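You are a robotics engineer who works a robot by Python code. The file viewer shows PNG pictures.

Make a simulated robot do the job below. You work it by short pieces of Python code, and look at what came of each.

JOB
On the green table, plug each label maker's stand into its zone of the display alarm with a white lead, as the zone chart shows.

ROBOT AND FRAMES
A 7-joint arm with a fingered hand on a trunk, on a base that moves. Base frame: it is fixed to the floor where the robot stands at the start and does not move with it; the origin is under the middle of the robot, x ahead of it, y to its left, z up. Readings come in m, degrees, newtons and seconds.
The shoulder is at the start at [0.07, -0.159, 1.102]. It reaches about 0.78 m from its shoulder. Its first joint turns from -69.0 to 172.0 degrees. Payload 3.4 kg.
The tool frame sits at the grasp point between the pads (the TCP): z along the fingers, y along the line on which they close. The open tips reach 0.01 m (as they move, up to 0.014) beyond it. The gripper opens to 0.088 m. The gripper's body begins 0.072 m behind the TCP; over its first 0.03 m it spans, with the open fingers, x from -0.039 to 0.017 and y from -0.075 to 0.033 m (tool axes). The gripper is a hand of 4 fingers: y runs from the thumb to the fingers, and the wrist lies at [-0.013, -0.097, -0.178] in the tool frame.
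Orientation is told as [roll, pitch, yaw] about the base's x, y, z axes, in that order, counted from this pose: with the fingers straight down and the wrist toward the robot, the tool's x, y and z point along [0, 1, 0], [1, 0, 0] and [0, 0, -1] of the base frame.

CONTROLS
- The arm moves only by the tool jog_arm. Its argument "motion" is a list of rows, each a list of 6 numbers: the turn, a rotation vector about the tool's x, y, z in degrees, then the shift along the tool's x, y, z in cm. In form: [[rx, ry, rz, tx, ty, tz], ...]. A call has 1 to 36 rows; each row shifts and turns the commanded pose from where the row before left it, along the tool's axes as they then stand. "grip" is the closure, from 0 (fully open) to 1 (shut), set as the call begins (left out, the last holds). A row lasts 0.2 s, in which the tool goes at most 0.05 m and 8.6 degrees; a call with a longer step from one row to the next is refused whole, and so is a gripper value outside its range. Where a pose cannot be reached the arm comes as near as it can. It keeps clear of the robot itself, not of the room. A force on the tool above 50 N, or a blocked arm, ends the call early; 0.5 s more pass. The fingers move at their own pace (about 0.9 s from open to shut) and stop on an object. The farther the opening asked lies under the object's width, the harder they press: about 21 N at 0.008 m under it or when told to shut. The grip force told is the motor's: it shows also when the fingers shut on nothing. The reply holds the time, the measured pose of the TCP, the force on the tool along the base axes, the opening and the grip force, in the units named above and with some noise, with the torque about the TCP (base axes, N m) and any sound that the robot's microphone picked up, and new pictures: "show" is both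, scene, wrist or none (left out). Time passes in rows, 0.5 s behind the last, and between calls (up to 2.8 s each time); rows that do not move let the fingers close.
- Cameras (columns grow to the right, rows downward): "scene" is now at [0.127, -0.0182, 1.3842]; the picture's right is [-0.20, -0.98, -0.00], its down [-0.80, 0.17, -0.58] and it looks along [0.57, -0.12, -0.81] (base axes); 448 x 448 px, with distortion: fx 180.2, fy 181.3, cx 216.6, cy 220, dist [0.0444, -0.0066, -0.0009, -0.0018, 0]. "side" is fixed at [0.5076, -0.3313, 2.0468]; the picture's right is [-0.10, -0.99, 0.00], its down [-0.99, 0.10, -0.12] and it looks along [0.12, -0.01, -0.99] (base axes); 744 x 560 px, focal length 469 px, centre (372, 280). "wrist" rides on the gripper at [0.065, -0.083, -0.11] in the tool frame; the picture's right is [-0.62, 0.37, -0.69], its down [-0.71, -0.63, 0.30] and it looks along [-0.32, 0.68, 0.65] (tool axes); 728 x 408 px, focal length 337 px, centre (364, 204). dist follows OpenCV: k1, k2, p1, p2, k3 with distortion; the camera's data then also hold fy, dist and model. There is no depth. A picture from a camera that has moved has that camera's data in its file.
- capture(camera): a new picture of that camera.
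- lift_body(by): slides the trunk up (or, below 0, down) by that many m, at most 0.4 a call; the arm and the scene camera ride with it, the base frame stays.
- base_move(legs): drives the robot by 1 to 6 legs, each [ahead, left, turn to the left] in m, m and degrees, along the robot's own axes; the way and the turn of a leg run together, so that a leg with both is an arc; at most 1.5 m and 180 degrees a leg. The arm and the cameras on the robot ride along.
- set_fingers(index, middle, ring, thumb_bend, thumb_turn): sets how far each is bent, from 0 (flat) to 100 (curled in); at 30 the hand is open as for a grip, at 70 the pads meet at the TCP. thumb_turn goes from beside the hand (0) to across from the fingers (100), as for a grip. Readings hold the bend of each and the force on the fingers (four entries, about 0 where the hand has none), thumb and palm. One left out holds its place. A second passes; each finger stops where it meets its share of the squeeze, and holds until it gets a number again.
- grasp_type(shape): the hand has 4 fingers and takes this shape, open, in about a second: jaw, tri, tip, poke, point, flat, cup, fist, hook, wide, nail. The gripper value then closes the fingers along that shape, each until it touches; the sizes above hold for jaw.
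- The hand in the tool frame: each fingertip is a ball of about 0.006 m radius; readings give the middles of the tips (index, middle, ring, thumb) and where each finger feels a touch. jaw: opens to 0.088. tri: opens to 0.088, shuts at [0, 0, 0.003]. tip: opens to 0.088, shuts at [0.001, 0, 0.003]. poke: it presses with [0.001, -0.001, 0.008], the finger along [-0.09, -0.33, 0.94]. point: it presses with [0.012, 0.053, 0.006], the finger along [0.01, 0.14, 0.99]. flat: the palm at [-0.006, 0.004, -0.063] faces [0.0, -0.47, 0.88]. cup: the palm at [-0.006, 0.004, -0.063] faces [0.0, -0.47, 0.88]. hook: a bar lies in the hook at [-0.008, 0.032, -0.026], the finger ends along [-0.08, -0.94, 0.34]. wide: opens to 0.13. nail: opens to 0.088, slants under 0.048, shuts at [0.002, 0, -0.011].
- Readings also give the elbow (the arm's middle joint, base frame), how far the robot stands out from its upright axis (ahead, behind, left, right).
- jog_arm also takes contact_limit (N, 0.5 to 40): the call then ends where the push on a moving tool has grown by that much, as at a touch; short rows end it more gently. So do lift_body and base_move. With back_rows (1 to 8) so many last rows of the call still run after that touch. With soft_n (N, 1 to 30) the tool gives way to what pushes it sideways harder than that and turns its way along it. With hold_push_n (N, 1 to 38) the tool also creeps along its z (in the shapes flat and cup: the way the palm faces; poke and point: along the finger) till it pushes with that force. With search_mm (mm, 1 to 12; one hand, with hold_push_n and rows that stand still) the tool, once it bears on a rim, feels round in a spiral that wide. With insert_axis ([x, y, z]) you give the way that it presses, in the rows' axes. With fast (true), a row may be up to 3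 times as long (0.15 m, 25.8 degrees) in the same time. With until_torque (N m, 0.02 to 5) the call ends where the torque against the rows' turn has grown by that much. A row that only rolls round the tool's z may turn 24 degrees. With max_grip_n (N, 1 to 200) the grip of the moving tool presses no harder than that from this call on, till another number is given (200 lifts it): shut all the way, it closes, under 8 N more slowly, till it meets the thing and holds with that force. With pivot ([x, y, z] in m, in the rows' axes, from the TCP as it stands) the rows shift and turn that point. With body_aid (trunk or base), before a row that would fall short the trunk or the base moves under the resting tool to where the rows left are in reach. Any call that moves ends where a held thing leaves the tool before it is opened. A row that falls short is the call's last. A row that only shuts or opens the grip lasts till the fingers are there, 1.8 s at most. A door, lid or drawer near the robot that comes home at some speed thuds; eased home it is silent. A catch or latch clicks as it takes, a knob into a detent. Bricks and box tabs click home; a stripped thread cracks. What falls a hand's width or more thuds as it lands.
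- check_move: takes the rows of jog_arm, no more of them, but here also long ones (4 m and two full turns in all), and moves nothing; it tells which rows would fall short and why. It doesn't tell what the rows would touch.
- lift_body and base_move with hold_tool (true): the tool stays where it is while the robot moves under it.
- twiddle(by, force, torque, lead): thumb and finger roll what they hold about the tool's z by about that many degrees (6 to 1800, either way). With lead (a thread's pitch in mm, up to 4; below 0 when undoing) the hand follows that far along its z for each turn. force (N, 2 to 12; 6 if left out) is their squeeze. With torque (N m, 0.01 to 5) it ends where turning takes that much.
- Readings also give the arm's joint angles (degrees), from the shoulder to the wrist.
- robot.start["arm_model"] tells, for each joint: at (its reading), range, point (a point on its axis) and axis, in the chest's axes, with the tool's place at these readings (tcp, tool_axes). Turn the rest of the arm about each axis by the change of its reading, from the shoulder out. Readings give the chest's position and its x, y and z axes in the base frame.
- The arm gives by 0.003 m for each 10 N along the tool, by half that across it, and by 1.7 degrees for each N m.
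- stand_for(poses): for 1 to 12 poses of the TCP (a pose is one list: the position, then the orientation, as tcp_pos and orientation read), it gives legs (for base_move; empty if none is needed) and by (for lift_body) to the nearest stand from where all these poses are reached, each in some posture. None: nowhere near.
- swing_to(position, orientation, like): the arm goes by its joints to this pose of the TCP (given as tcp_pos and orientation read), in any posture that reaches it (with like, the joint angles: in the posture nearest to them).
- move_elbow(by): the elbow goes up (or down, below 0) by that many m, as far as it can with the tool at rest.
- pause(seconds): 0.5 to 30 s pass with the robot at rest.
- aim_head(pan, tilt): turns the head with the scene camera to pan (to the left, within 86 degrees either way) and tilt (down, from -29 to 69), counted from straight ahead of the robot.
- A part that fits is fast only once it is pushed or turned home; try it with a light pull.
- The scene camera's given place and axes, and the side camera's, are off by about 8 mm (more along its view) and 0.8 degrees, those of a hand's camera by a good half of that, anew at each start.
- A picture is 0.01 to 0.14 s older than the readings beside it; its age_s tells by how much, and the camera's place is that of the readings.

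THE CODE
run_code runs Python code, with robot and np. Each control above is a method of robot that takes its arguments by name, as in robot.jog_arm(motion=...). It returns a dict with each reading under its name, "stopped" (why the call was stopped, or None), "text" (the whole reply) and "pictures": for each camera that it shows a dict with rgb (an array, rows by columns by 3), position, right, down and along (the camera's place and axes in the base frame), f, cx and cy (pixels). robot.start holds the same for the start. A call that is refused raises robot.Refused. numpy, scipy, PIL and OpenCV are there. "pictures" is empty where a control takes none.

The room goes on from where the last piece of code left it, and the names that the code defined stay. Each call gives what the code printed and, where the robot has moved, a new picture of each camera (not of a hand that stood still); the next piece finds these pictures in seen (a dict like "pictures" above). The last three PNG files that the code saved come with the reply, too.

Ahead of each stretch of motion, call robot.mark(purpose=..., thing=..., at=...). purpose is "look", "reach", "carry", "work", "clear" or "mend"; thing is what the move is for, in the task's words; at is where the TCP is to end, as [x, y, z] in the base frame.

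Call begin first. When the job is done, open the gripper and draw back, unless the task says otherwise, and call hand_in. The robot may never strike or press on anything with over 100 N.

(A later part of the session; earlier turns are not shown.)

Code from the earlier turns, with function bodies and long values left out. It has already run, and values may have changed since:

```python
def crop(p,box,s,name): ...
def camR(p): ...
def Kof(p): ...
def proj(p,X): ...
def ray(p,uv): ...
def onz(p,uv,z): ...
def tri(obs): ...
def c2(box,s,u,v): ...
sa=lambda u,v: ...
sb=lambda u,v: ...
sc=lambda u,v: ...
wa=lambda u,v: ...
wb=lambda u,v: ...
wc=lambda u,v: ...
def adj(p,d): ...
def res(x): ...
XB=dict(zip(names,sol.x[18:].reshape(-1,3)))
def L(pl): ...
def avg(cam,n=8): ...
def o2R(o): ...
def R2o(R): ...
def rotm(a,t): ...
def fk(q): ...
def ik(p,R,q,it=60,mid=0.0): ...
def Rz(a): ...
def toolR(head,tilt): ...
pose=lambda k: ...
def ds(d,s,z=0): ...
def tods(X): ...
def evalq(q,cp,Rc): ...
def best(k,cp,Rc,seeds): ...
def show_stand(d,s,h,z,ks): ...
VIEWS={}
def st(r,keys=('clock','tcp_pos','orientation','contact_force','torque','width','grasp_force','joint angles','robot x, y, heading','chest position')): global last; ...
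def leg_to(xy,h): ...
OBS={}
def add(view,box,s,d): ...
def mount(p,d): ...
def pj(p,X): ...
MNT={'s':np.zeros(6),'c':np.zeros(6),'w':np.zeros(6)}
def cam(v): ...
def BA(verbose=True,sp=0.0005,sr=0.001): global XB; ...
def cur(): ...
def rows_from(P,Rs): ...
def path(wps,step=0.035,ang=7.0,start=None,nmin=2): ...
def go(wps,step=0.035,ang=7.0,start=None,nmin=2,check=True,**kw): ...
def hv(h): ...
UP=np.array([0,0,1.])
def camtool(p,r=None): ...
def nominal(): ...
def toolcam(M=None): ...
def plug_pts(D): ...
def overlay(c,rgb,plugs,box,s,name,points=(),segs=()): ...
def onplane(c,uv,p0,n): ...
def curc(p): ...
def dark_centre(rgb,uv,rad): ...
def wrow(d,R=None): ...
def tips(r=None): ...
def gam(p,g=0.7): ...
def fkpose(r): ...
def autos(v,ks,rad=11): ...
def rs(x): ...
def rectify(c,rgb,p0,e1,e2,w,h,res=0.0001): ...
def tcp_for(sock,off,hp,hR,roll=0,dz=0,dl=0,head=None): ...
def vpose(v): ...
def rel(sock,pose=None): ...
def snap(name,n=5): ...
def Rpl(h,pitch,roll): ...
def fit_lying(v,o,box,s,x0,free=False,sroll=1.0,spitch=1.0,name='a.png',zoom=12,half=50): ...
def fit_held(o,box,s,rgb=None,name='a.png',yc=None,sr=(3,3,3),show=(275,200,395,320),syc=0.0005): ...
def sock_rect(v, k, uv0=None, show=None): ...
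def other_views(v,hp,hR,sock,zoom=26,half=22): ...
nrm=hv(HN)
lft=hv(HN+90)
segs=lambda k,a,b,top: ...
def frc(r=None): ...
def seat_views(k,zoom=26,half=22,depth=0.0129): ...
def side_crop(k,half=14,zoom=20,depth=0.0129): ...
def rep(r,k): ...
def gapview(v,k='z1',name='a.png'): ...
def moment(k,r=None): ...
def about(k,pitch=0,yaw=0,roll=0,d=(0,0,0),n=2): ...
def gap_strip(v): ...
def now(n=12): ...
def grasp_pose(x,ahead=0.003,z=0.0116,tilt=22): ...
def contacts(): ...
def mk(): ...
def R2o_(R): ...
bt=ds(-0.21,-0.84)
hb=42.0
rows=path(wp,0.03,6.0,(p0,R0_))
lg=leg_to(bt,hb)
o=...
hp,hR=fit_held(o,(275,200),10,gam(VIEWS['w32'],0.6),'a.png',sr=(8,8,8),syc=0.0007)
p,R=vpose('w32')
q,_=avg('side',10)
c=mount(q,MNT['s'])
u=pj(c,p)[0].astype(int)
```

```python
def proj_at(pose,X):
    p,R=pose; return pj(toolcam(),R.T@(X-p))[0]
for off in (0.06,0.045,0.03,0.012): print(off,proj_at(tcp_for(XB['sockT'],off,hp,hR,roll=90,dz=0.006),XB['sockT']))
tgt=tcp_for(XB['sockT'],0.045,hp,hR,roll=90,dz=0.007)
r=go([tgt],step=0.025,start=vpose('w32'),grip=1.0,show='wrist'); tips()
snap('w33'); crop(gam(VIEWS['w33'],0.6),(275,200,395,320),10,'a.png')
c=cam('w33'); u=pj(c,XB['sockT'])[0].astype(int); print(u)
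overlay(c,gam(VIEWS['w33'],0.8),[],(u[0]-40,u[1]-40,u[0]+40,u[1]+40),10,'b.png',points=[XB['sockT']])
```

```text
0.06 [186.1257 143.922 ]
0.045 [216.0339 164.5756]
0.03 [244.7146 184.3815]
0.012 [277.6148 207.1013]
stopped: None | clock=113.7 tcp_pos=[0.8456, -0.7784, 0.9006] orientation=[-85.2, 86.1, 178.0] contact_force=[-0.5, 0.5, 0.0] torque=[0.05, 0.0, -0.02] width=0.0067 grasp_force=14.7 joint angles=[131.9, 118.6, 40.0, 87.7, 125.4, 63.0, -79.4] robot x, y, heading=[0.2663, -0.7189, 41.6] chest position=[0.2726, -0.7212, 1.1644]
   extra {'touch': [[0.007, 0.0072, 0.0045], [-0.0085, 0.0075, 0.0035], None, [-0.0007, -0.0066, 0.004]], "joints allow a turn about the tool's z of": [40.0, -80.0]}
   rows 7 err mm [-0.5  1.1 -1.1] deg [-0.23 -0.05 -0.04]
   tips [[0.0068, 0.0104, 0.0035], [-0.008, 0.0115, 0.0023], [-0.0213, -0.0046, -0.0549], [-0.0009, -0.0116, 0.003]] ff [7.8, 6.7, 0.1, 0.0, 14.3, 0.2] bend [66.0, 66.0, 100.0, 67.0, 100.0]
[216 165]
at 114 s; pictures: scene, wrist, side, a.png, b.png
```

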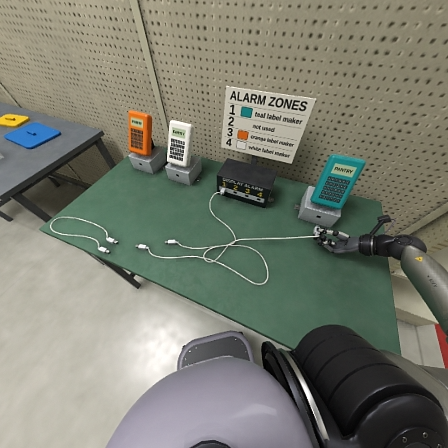

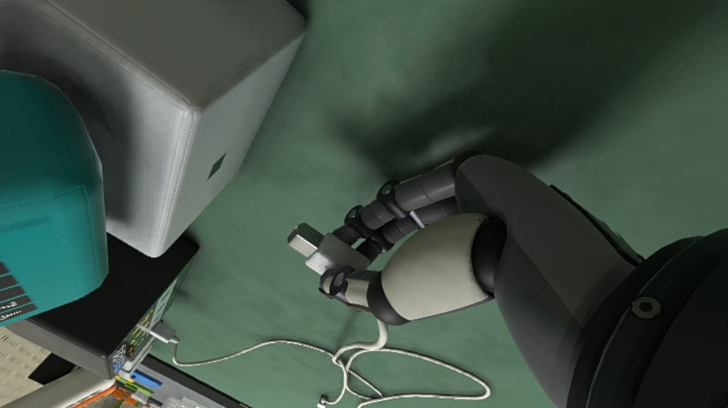

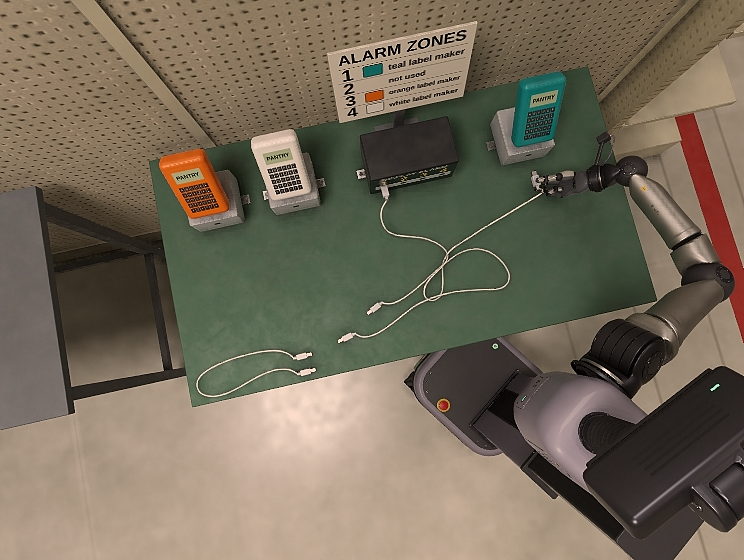

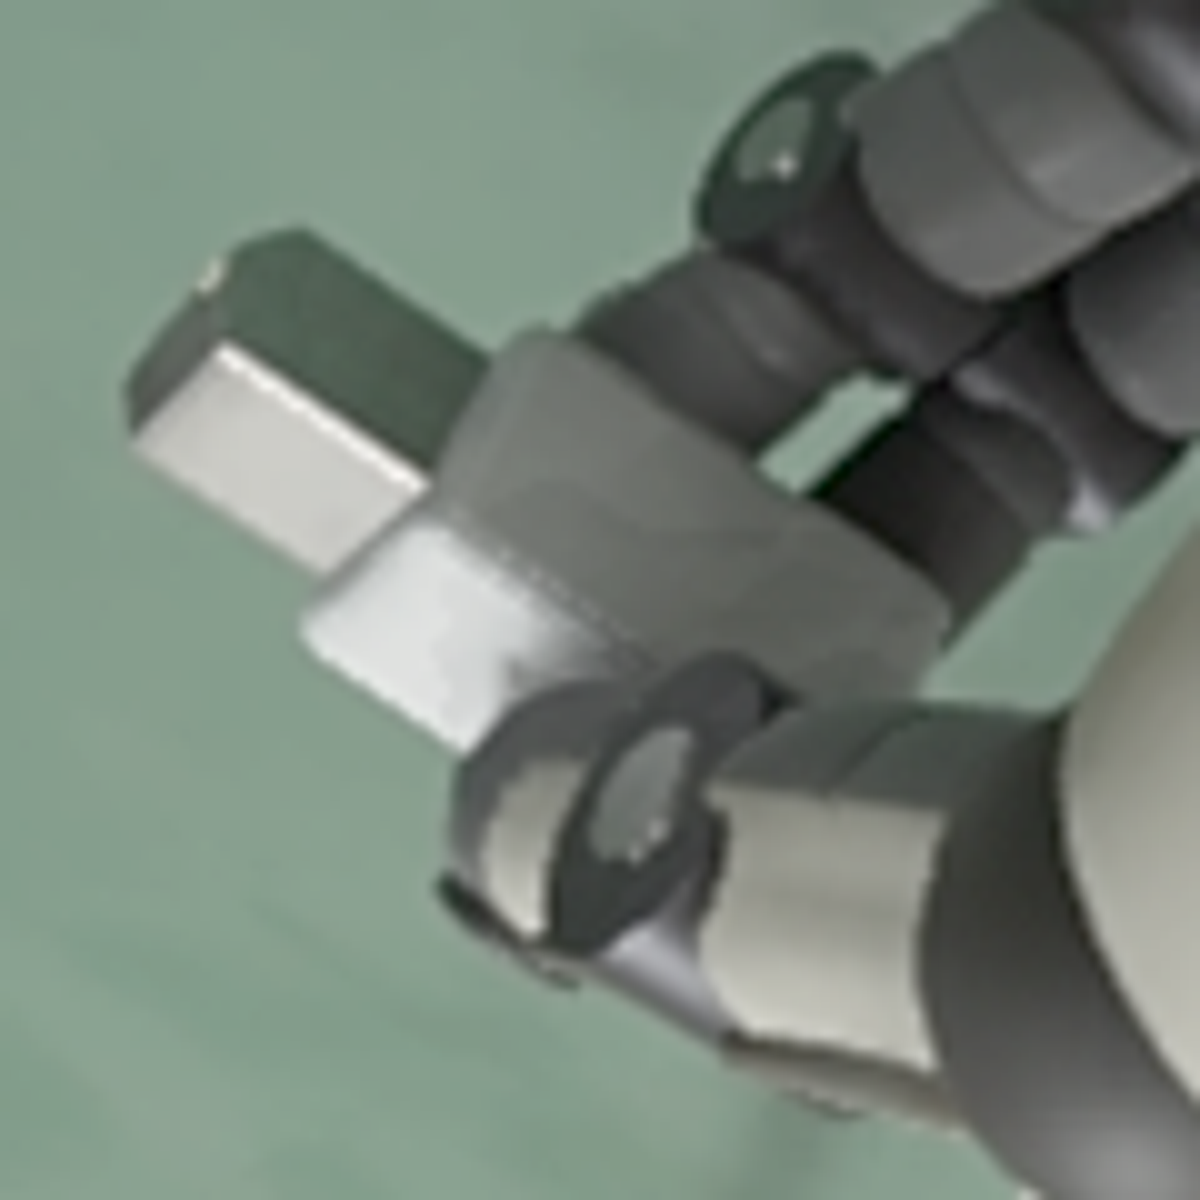

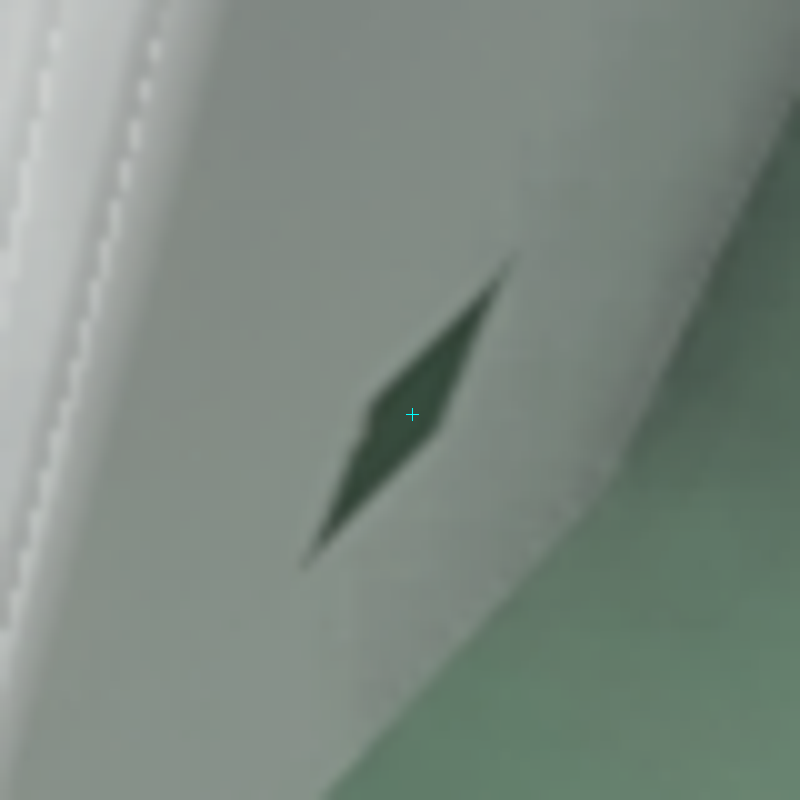

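```python
print({k:list(v.keys()) for k,v in OBS.items() if k=='sockT'})
old={k:XB[k].copy() for k in XB}
uv=sock_rect('w33','sockT'); OBS['sockT']['w33']=uv
BA(verbose=['sockT','z1','z3','z4'],sp=0.001,sr=0.001)
for k in ['sockT','z1','z3','z4','sockW','sockO']: print(k,(1000*(tods(XB[k])-tods(old[k]))).round(2),tods(XB[k]).round(4))
o={'Nrt':(303,224),'Nlt':(222,353),'Nlu':(128,448),'nlt':(428,490),'frt':(528,310),'flt':(421,530),'flu':(290,634),'brt':(962,597)}
hp,hR=fit_held(o,(275,200),10,gam(VIEWS['w33'],0.6),'a.png',sr=(8,8,8),syc=0.0007); contacts()
print(rel(XB['sockT'],vpose('w33')))
other_views('w33',hp,hR,['sockT'],zoom=20,half=28)
```

```text
{'sockT': ['c1', 's0']}
w33 sockT size 13.0 9.2 shift px [-0.5  0.2]
rms 0.5343625879427245 
mount {'s': array([ 0.0011, -0.0011,  0.0055, -0.0021, -0.0028, -0.0015]), 'c': array([ 0.0031,  0.0012,  0.008 ,  0.0037, -0.0053,  0.0022]), 'w': array([ 0.0026, -0.0007, -0.0111, -0.0058,  0.0032, -0.0068])} 
sd w [0.0005 0.0005 0.0009 0.0017 0.0012 0.0015]
z1 [ 0.8736 -0.3955  0.8957] [0.6 0.6 0.9] {'s0': 0.3, 'c0': 0.2, 'w0': 0.0, 'w1': 0.0, 'c1': 0.3, 'w3': 0.1, 'w4': 0.0, 'w5': 0.0, 'w6': 0.0, 'w16': 0.1}
z3 [ 0.8857 -0.4951  0.8959] [0.6 0.7 1. ] {'s0': 0.9, 'c0': 0.1, 'w1': 0.1, 'c1': 0.1, 'w3': 0.0, 'w4': 0.0, 'w5': 0.0, 'w6': 0.1, 'w12': 0.0, 'w13': 0.1}
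z4 [ 0.8918 -0.5452  0.8957] [0.7 0.8 1. ] {'s0': 1.4, 'c0': 0.0, 'w1': 0.2, 'c1': 0.2, 'w6': 0.1}
Atl [ 0.8721 -0.3626  0.9588] [1.4 1.2 1.1] {'s0': 1.8, 'c0': 1.7, 'w0': 0.3, 'w1': 0.7, 'c1': 0.6, 'w3': 0.6}
sockT [ 0.9193 -0.7674  0.8954] [1.  1.7 1. ] {'c1': 0.9, 's0': 0.5, 'w33': 0.0}
sockT [-0.02 -0.16  0.09] [ 0.427  -0.9653  0.8954]
z1 [-0.01 -0.13  0.09] [ 0.4266 -0.5906  0.8957]
z3 [-0.04 -0.14  0.09] [ 0.4265 -0.691   0.8959]
z4 [-0.05 -0.13  0.09] [ 0.4265 -0.7414  0.8957]
sockW [ 0.01 -0.14  0.11] [ 0.4265 -0.3648  0.8955]
sockO [ 0.06 -0.16  0.11] [ 0.4256 -0.1647  0.8952]
held: centre [ 2.4 -0.7  4. ] nose [27.3 -2.6 10.1] roll,pitch(down+),yaw [-0.9 -1.3  4.2] res [-0.8  1.   0.6 -0.1  0.4 -0.2  0.2 -0.   1.3 -1.1 -0.8 -0.2 -0.8  0.2 -0.2 -0.1 -0.4 -0.1 -0.2  0.5]
   i [ 4.  -8.2  0.5]
   m [-11.3  -7.3  -2.2]
   t [-2.5  6.2 -0.6]
[-44.5   0.7   5.3]
at 114 s; pictures: a.png, b.png, c.png
```

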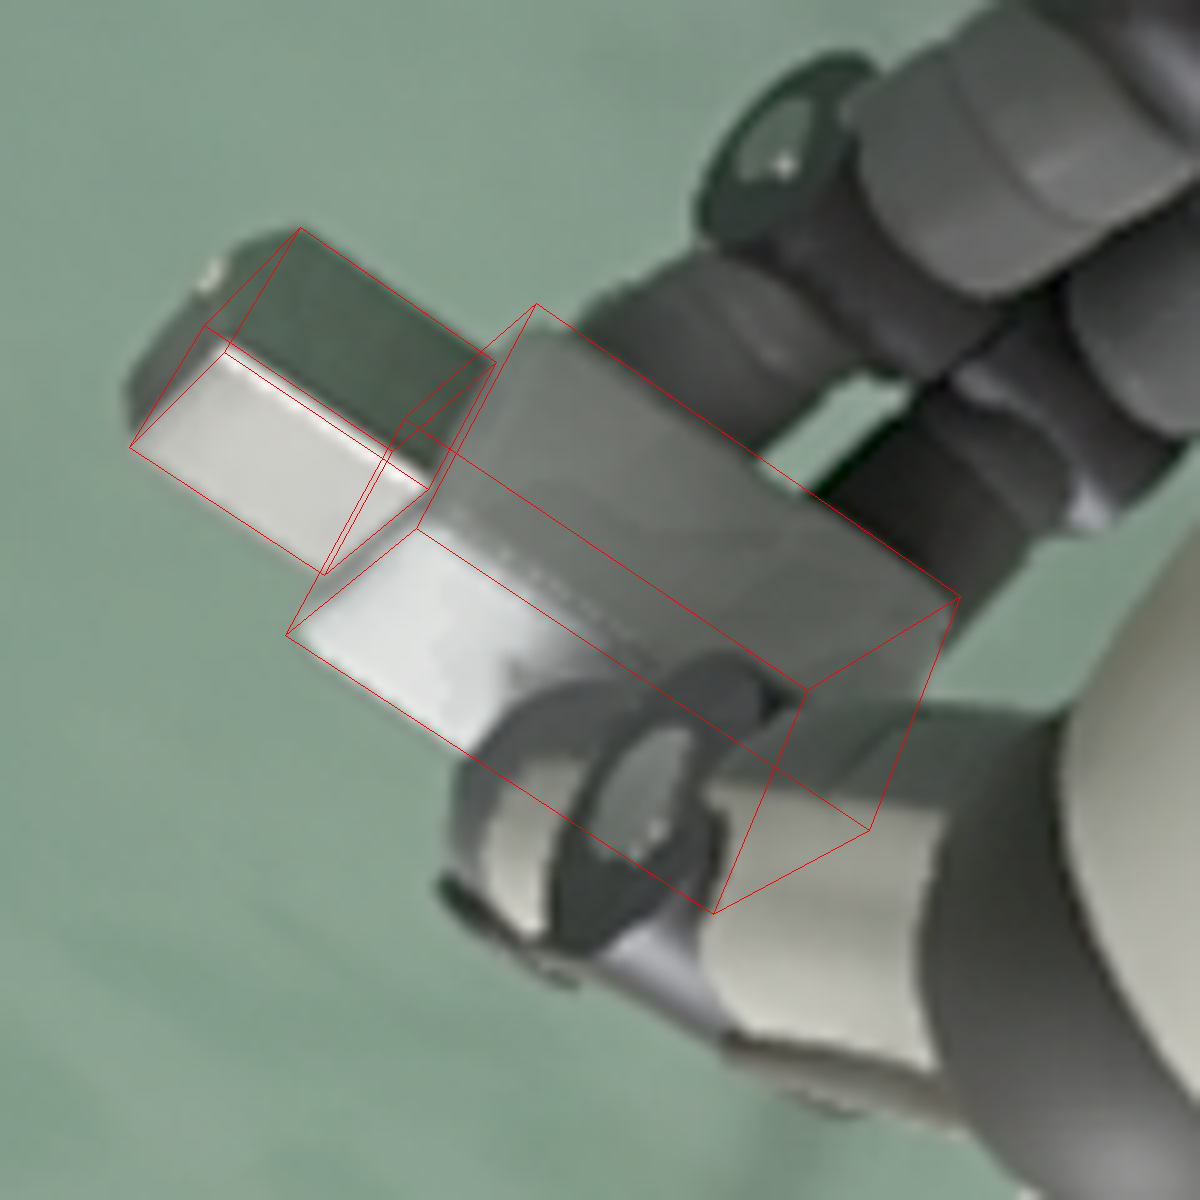

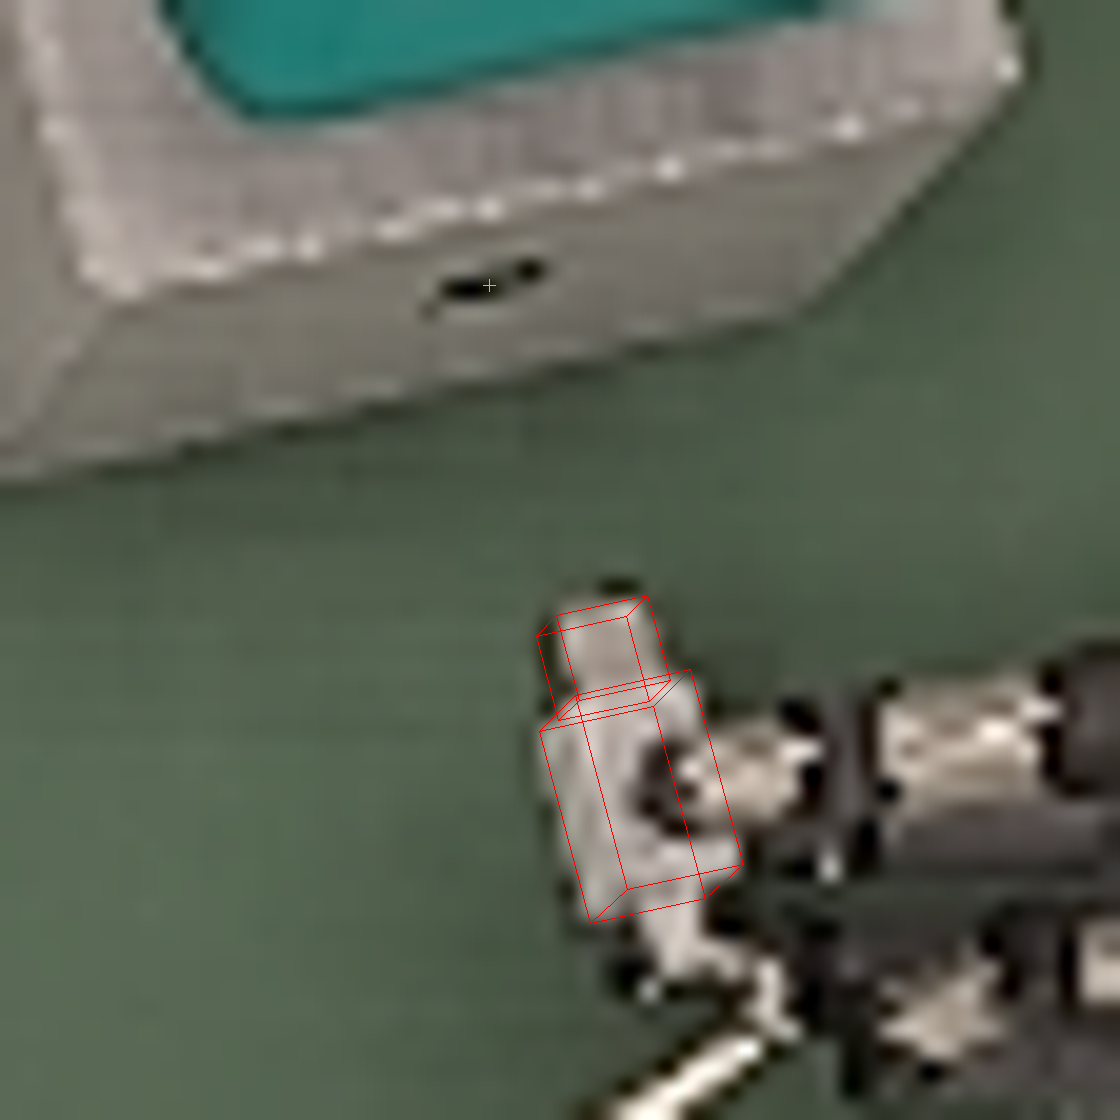

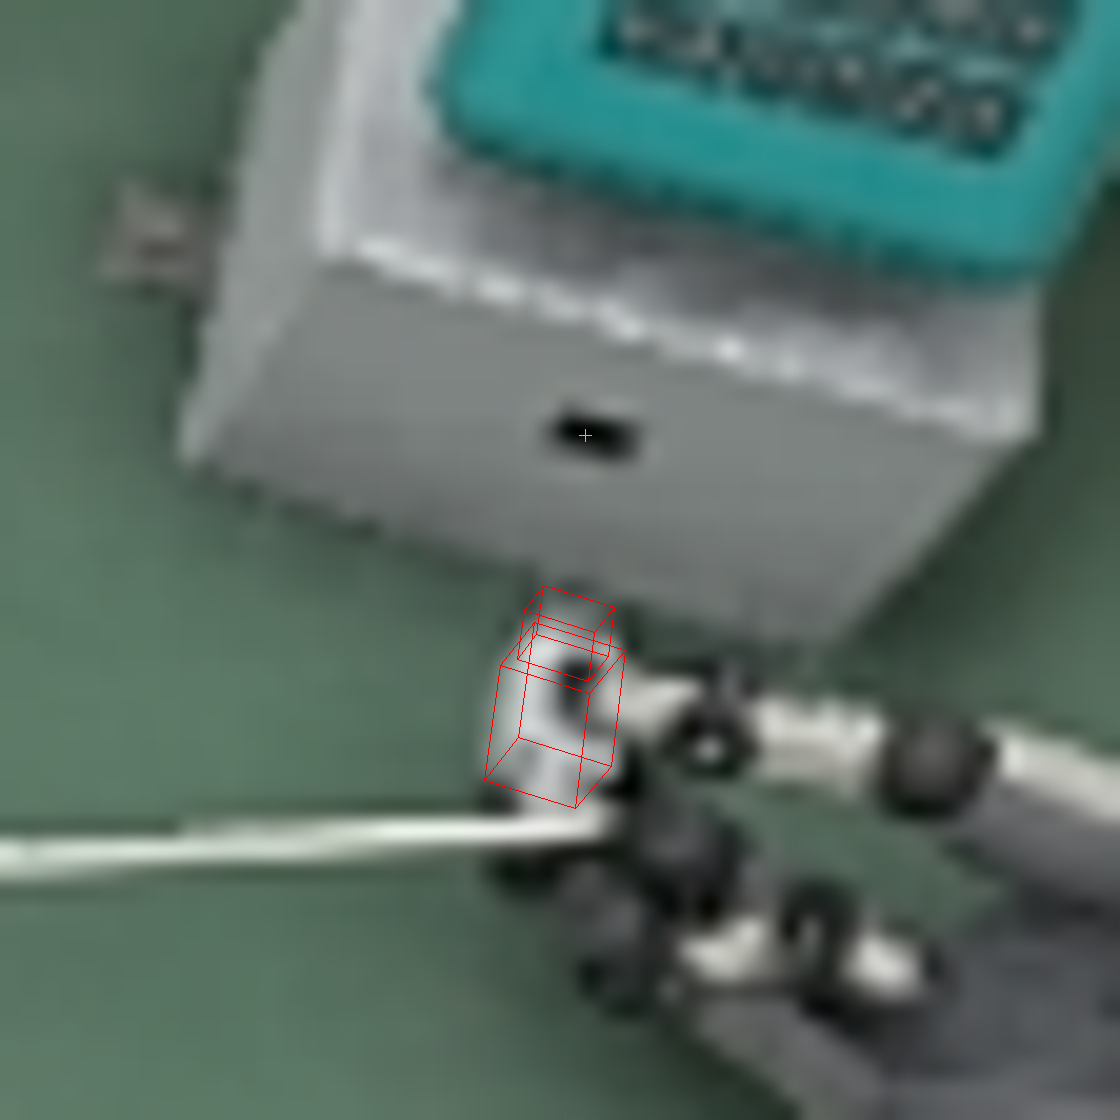

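```python
k='sockT'
t1=tcp_for(XB[k],0.018,hp,hR,roll=90,dz=0.001); t2=tcp_for(XB[k],0.004,hp,hR,roll=90)
r=go([t1,t2],step=0.012,start=vpose('w33'),show='wrist'); rep(r,k)
snap('w34'); print(rel(XB[k],vpose('w34')))
overlay(toolcam(),gam(VIEWS['w34'],0.6),[(hp,hR)],(265,190,385,310),10,'a.png')
other_views('w34',hp,hR,[k],zoom=26,half=22)
```

```text
stopped: None | clock=115.4 tcp_pos=[0.8869, -0.7747, 0.8946] orientation=[-90.5, 85.7, 172.6] contact_force=[-0.3, -0.3, 0.0] torque=[0.01, -0.01, 0.02] width=0.0067 grasp_force=14.3 joint angles=[145.6, 110.9, 25.0, 74.8, 131.7, 64.0, -84.2] robot x, y, heading=[0.2663, -0.7189, 41.6] chest position=[0.2728, -0.7211, 1.1644]
   extra {'touch': [[0.0071, 0.0067, 0.0041], [-0.0084, 0.0067, 0.0026], None, [-0.0012, -0.0073, 0.003]], "joints allow a turn about the tool's z of": [20.0, -80.0]}
   rows 6 err mm [-0.1 -0.  -0.4] deg [ 0.23 -0.05 -0.12]
   tips [[0.0068, 0.0104, 0.0035], [-0.008, 0.0115, 0.0023], [-0.0213, -0.0046, -0.0549], [-0.0009, -0.0116, 0.003]] ff [7.9, 6.7, 0.0, 0.0, 14.4, 0.1] bend [66.0, 66.0, 100.0, 67.0, 100.0]
[-4.1 -0.1 -0.3] [-4.2  0.7  1.3] F [-0.3 -0.3  0. ]
[-4.2  0.6  1.3]
at 115 s; pictures: scene, wrist, side, a.png, b.png, c.png
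```

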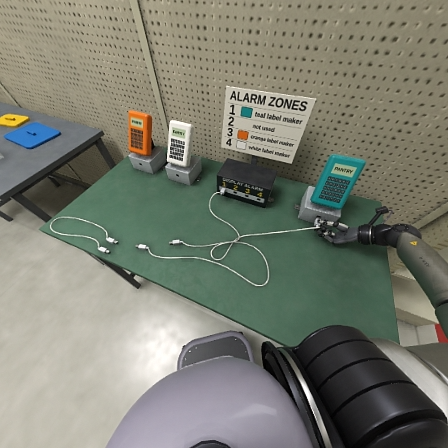

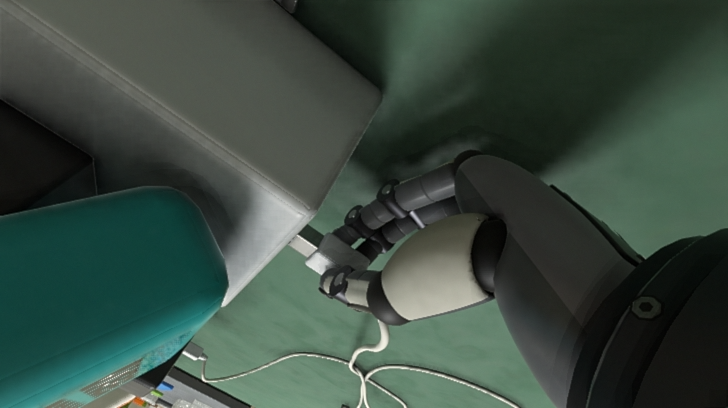

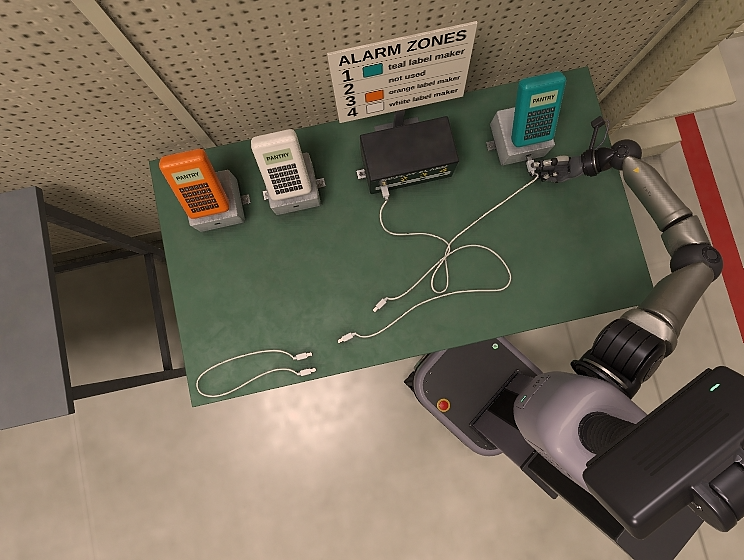

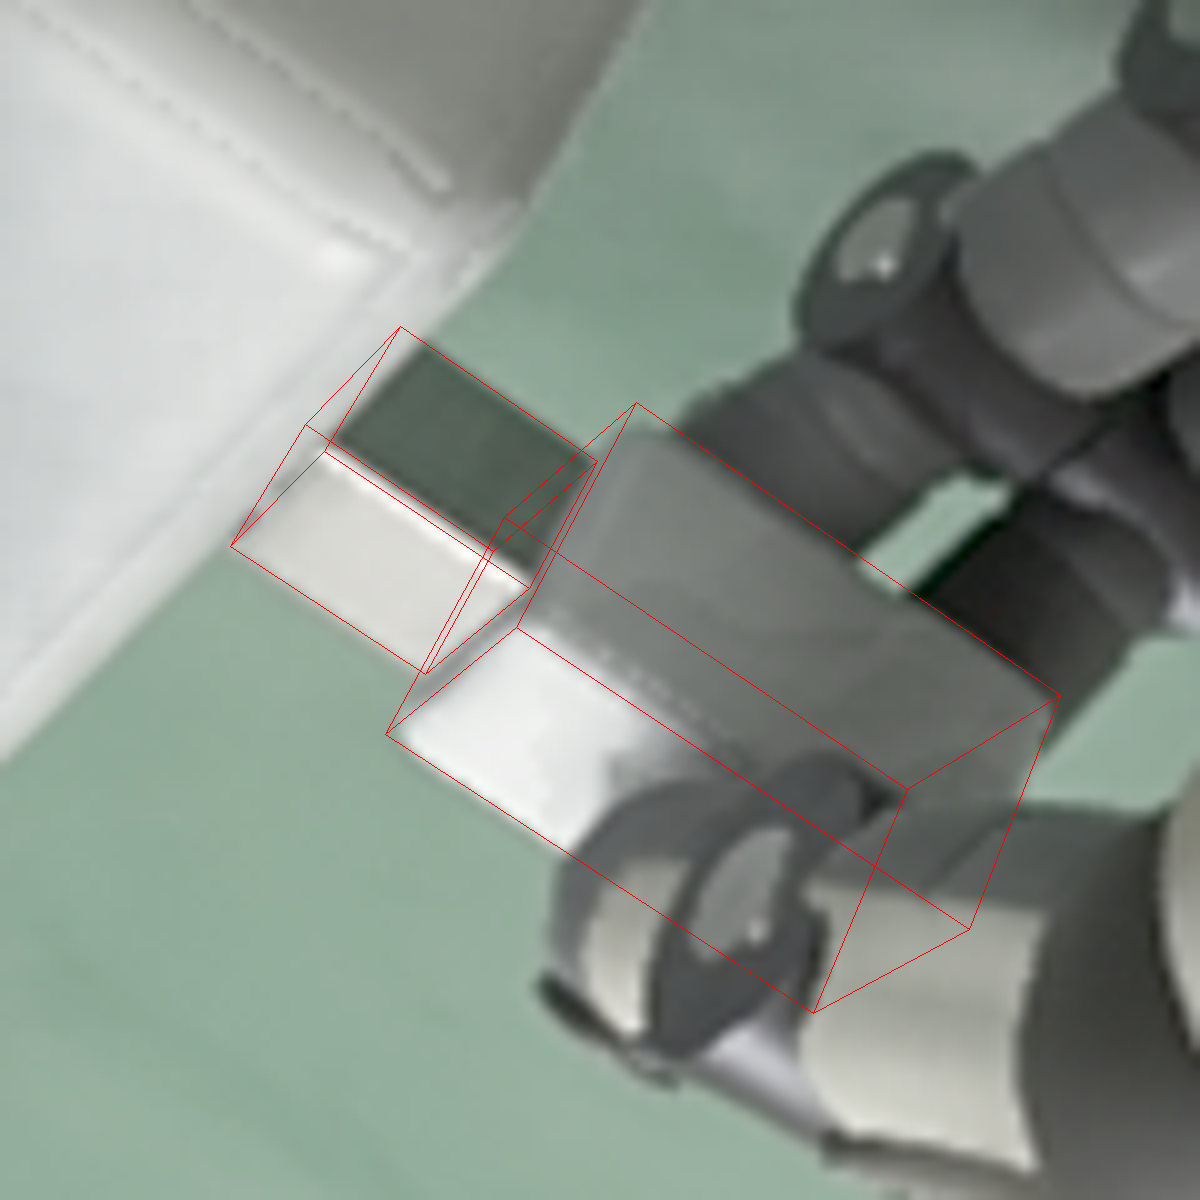

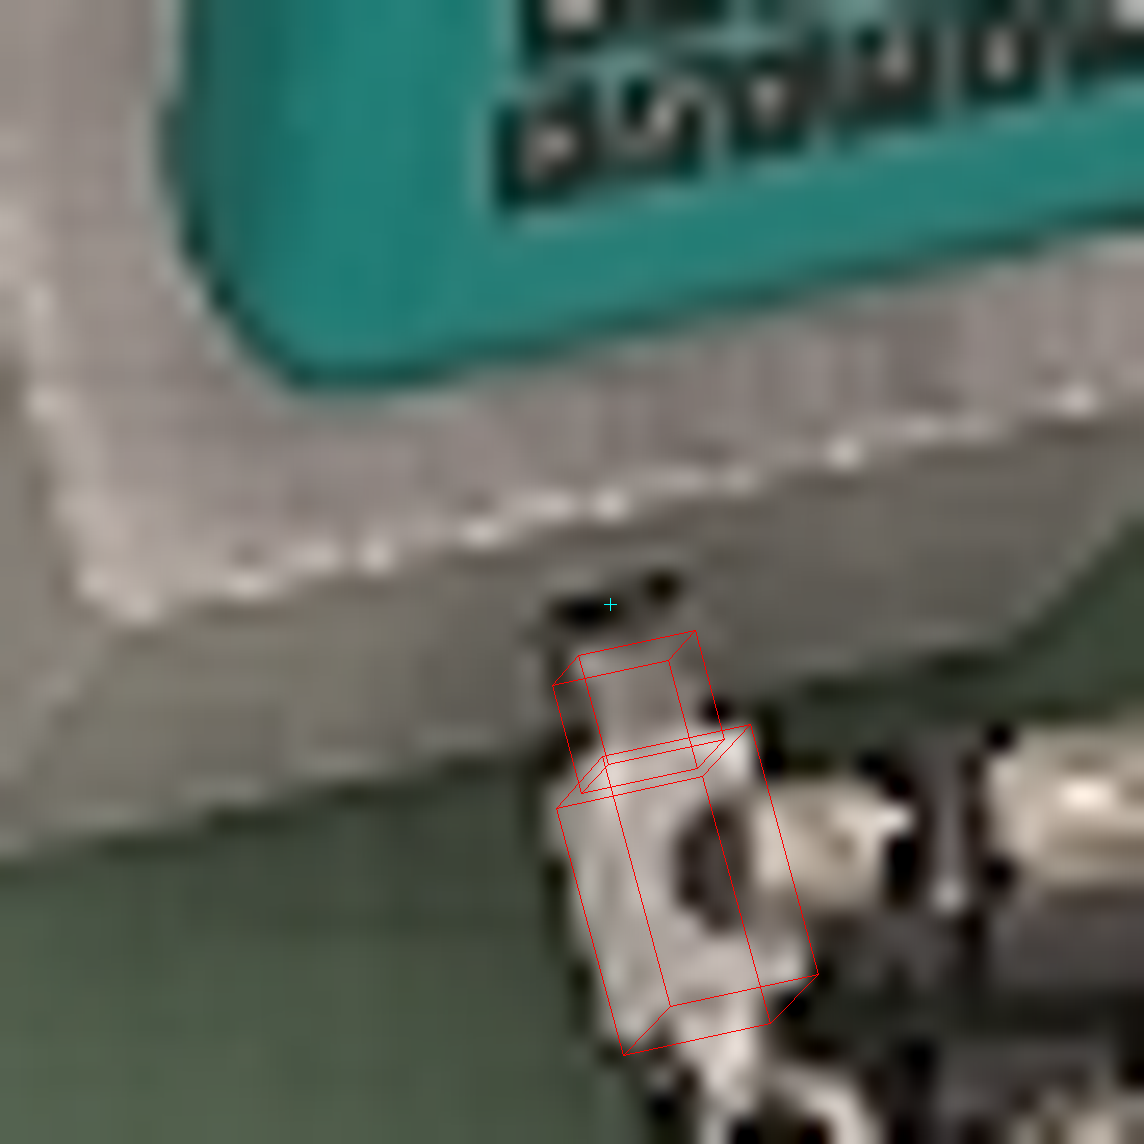

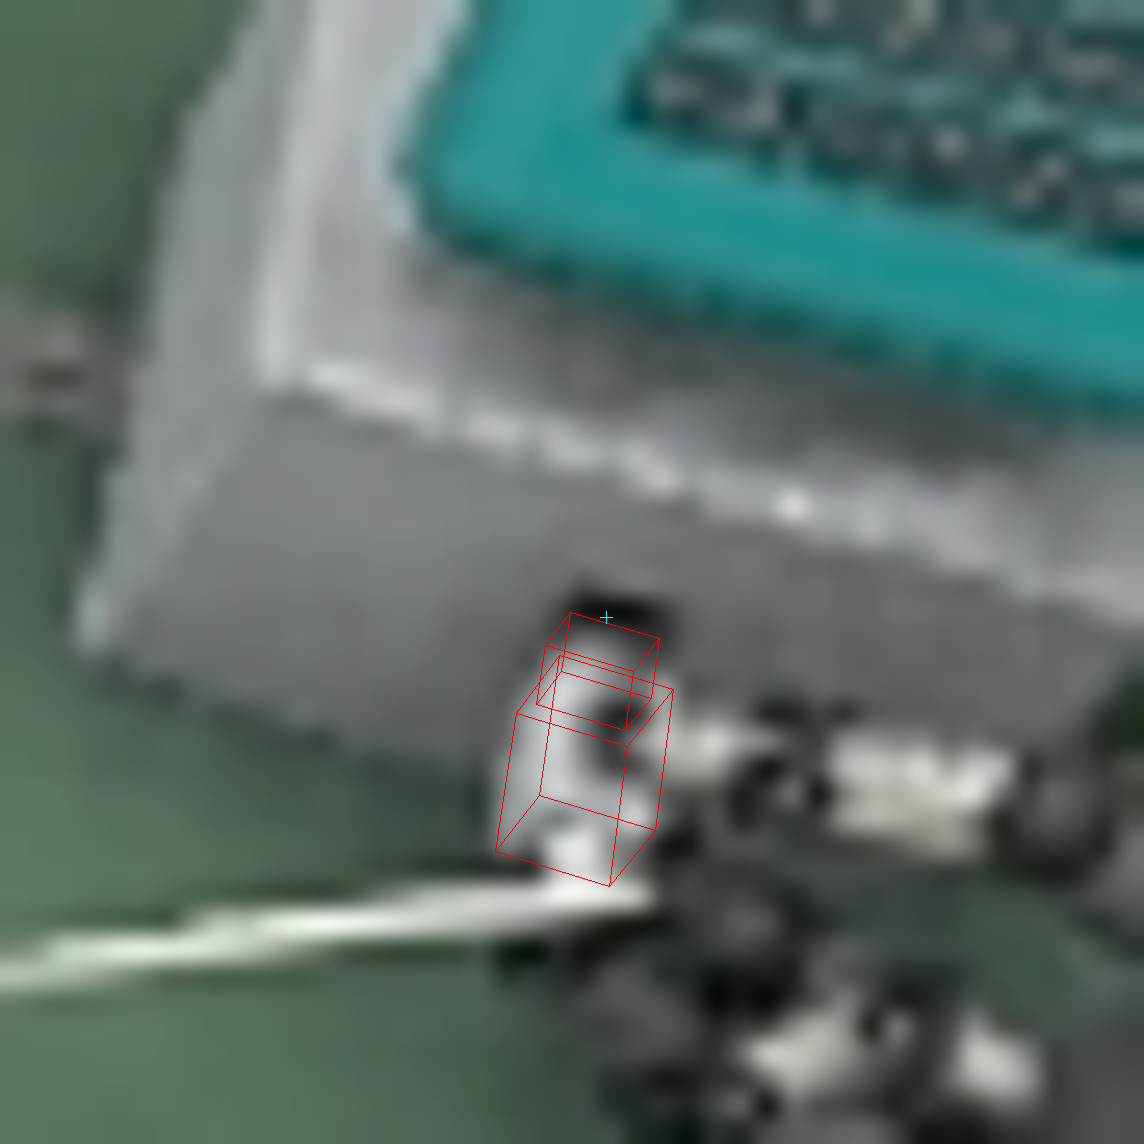

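```python
robot.mark(purpose='work',thing="press the white lead's plug into the teal label maker's stand",at=tcp_for(XB[k],-0.0129,hp,hR,roll=90)[0].round(4).tolist())
rows=[wrow(1e-3*(2*nrm-0.7*lft-0.6*UP))]+[wrow(0.0014*nrm)]*9
r=st(robot.jog_arm(motion=rows,contact_limit=7.0,show='wrist')); rep(r,k); print(moment(k))
snap('w35')
overlay(toolcam(),gam(VIEWS['w35'],0.6),[(hp,hR)],(265,190,385,310),10,'a.png')
other_views('w35',hp,hR,[k],zoom=26,half=22)
```

```text
stopped: None | clock=117.8 tcp_pos=[0.8991, -0.7744, 0.8945] orientation=[-89.0, 85.6, 174.3] contact_force=[-5.8, 0.4, -2.6] torque=[-0.02, 0.06, 0.02] width=0.0073 grasp_force=21.2 joint angles=[153.2, 108.9, 17.2, 69.9, 133.4, 65.3, -85.8] robot x, y, heading=[0.2662, -0.7189, 41.6] chest position=[0.2716, -0.7212, 1.1626]
   extra {'touch': [[0.0039, 0.0072, 0.0028], [-0.007, 0.008, 0.003], None, [-0.0019, -0.0067, 0.0011]], "joints allow a turn about the tool's z of": [10.0, -80.0]}
   tips [[0.0046, 0.0097, 0.0029], [-0.0062, 0.0116, 0.0026], [-0.0213, -0.0046, -0.0549], [-0.0028, -0.0099, 0.0025]] ff [11.5, 10.7, 0.1, 0.1, 20.6, 0.0] bend [67.0, 66.0, 100.0, 67.0, 100.0]
[ 8.1 -1.2 -0.5] [ 8.5 -1.9  0.7] F [-5.7  1.1 -2.6]
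[ 0.     0.003 -0.033]
at 118 s; pictures: scene, wrist, side, a.png, b.png, c.png
```

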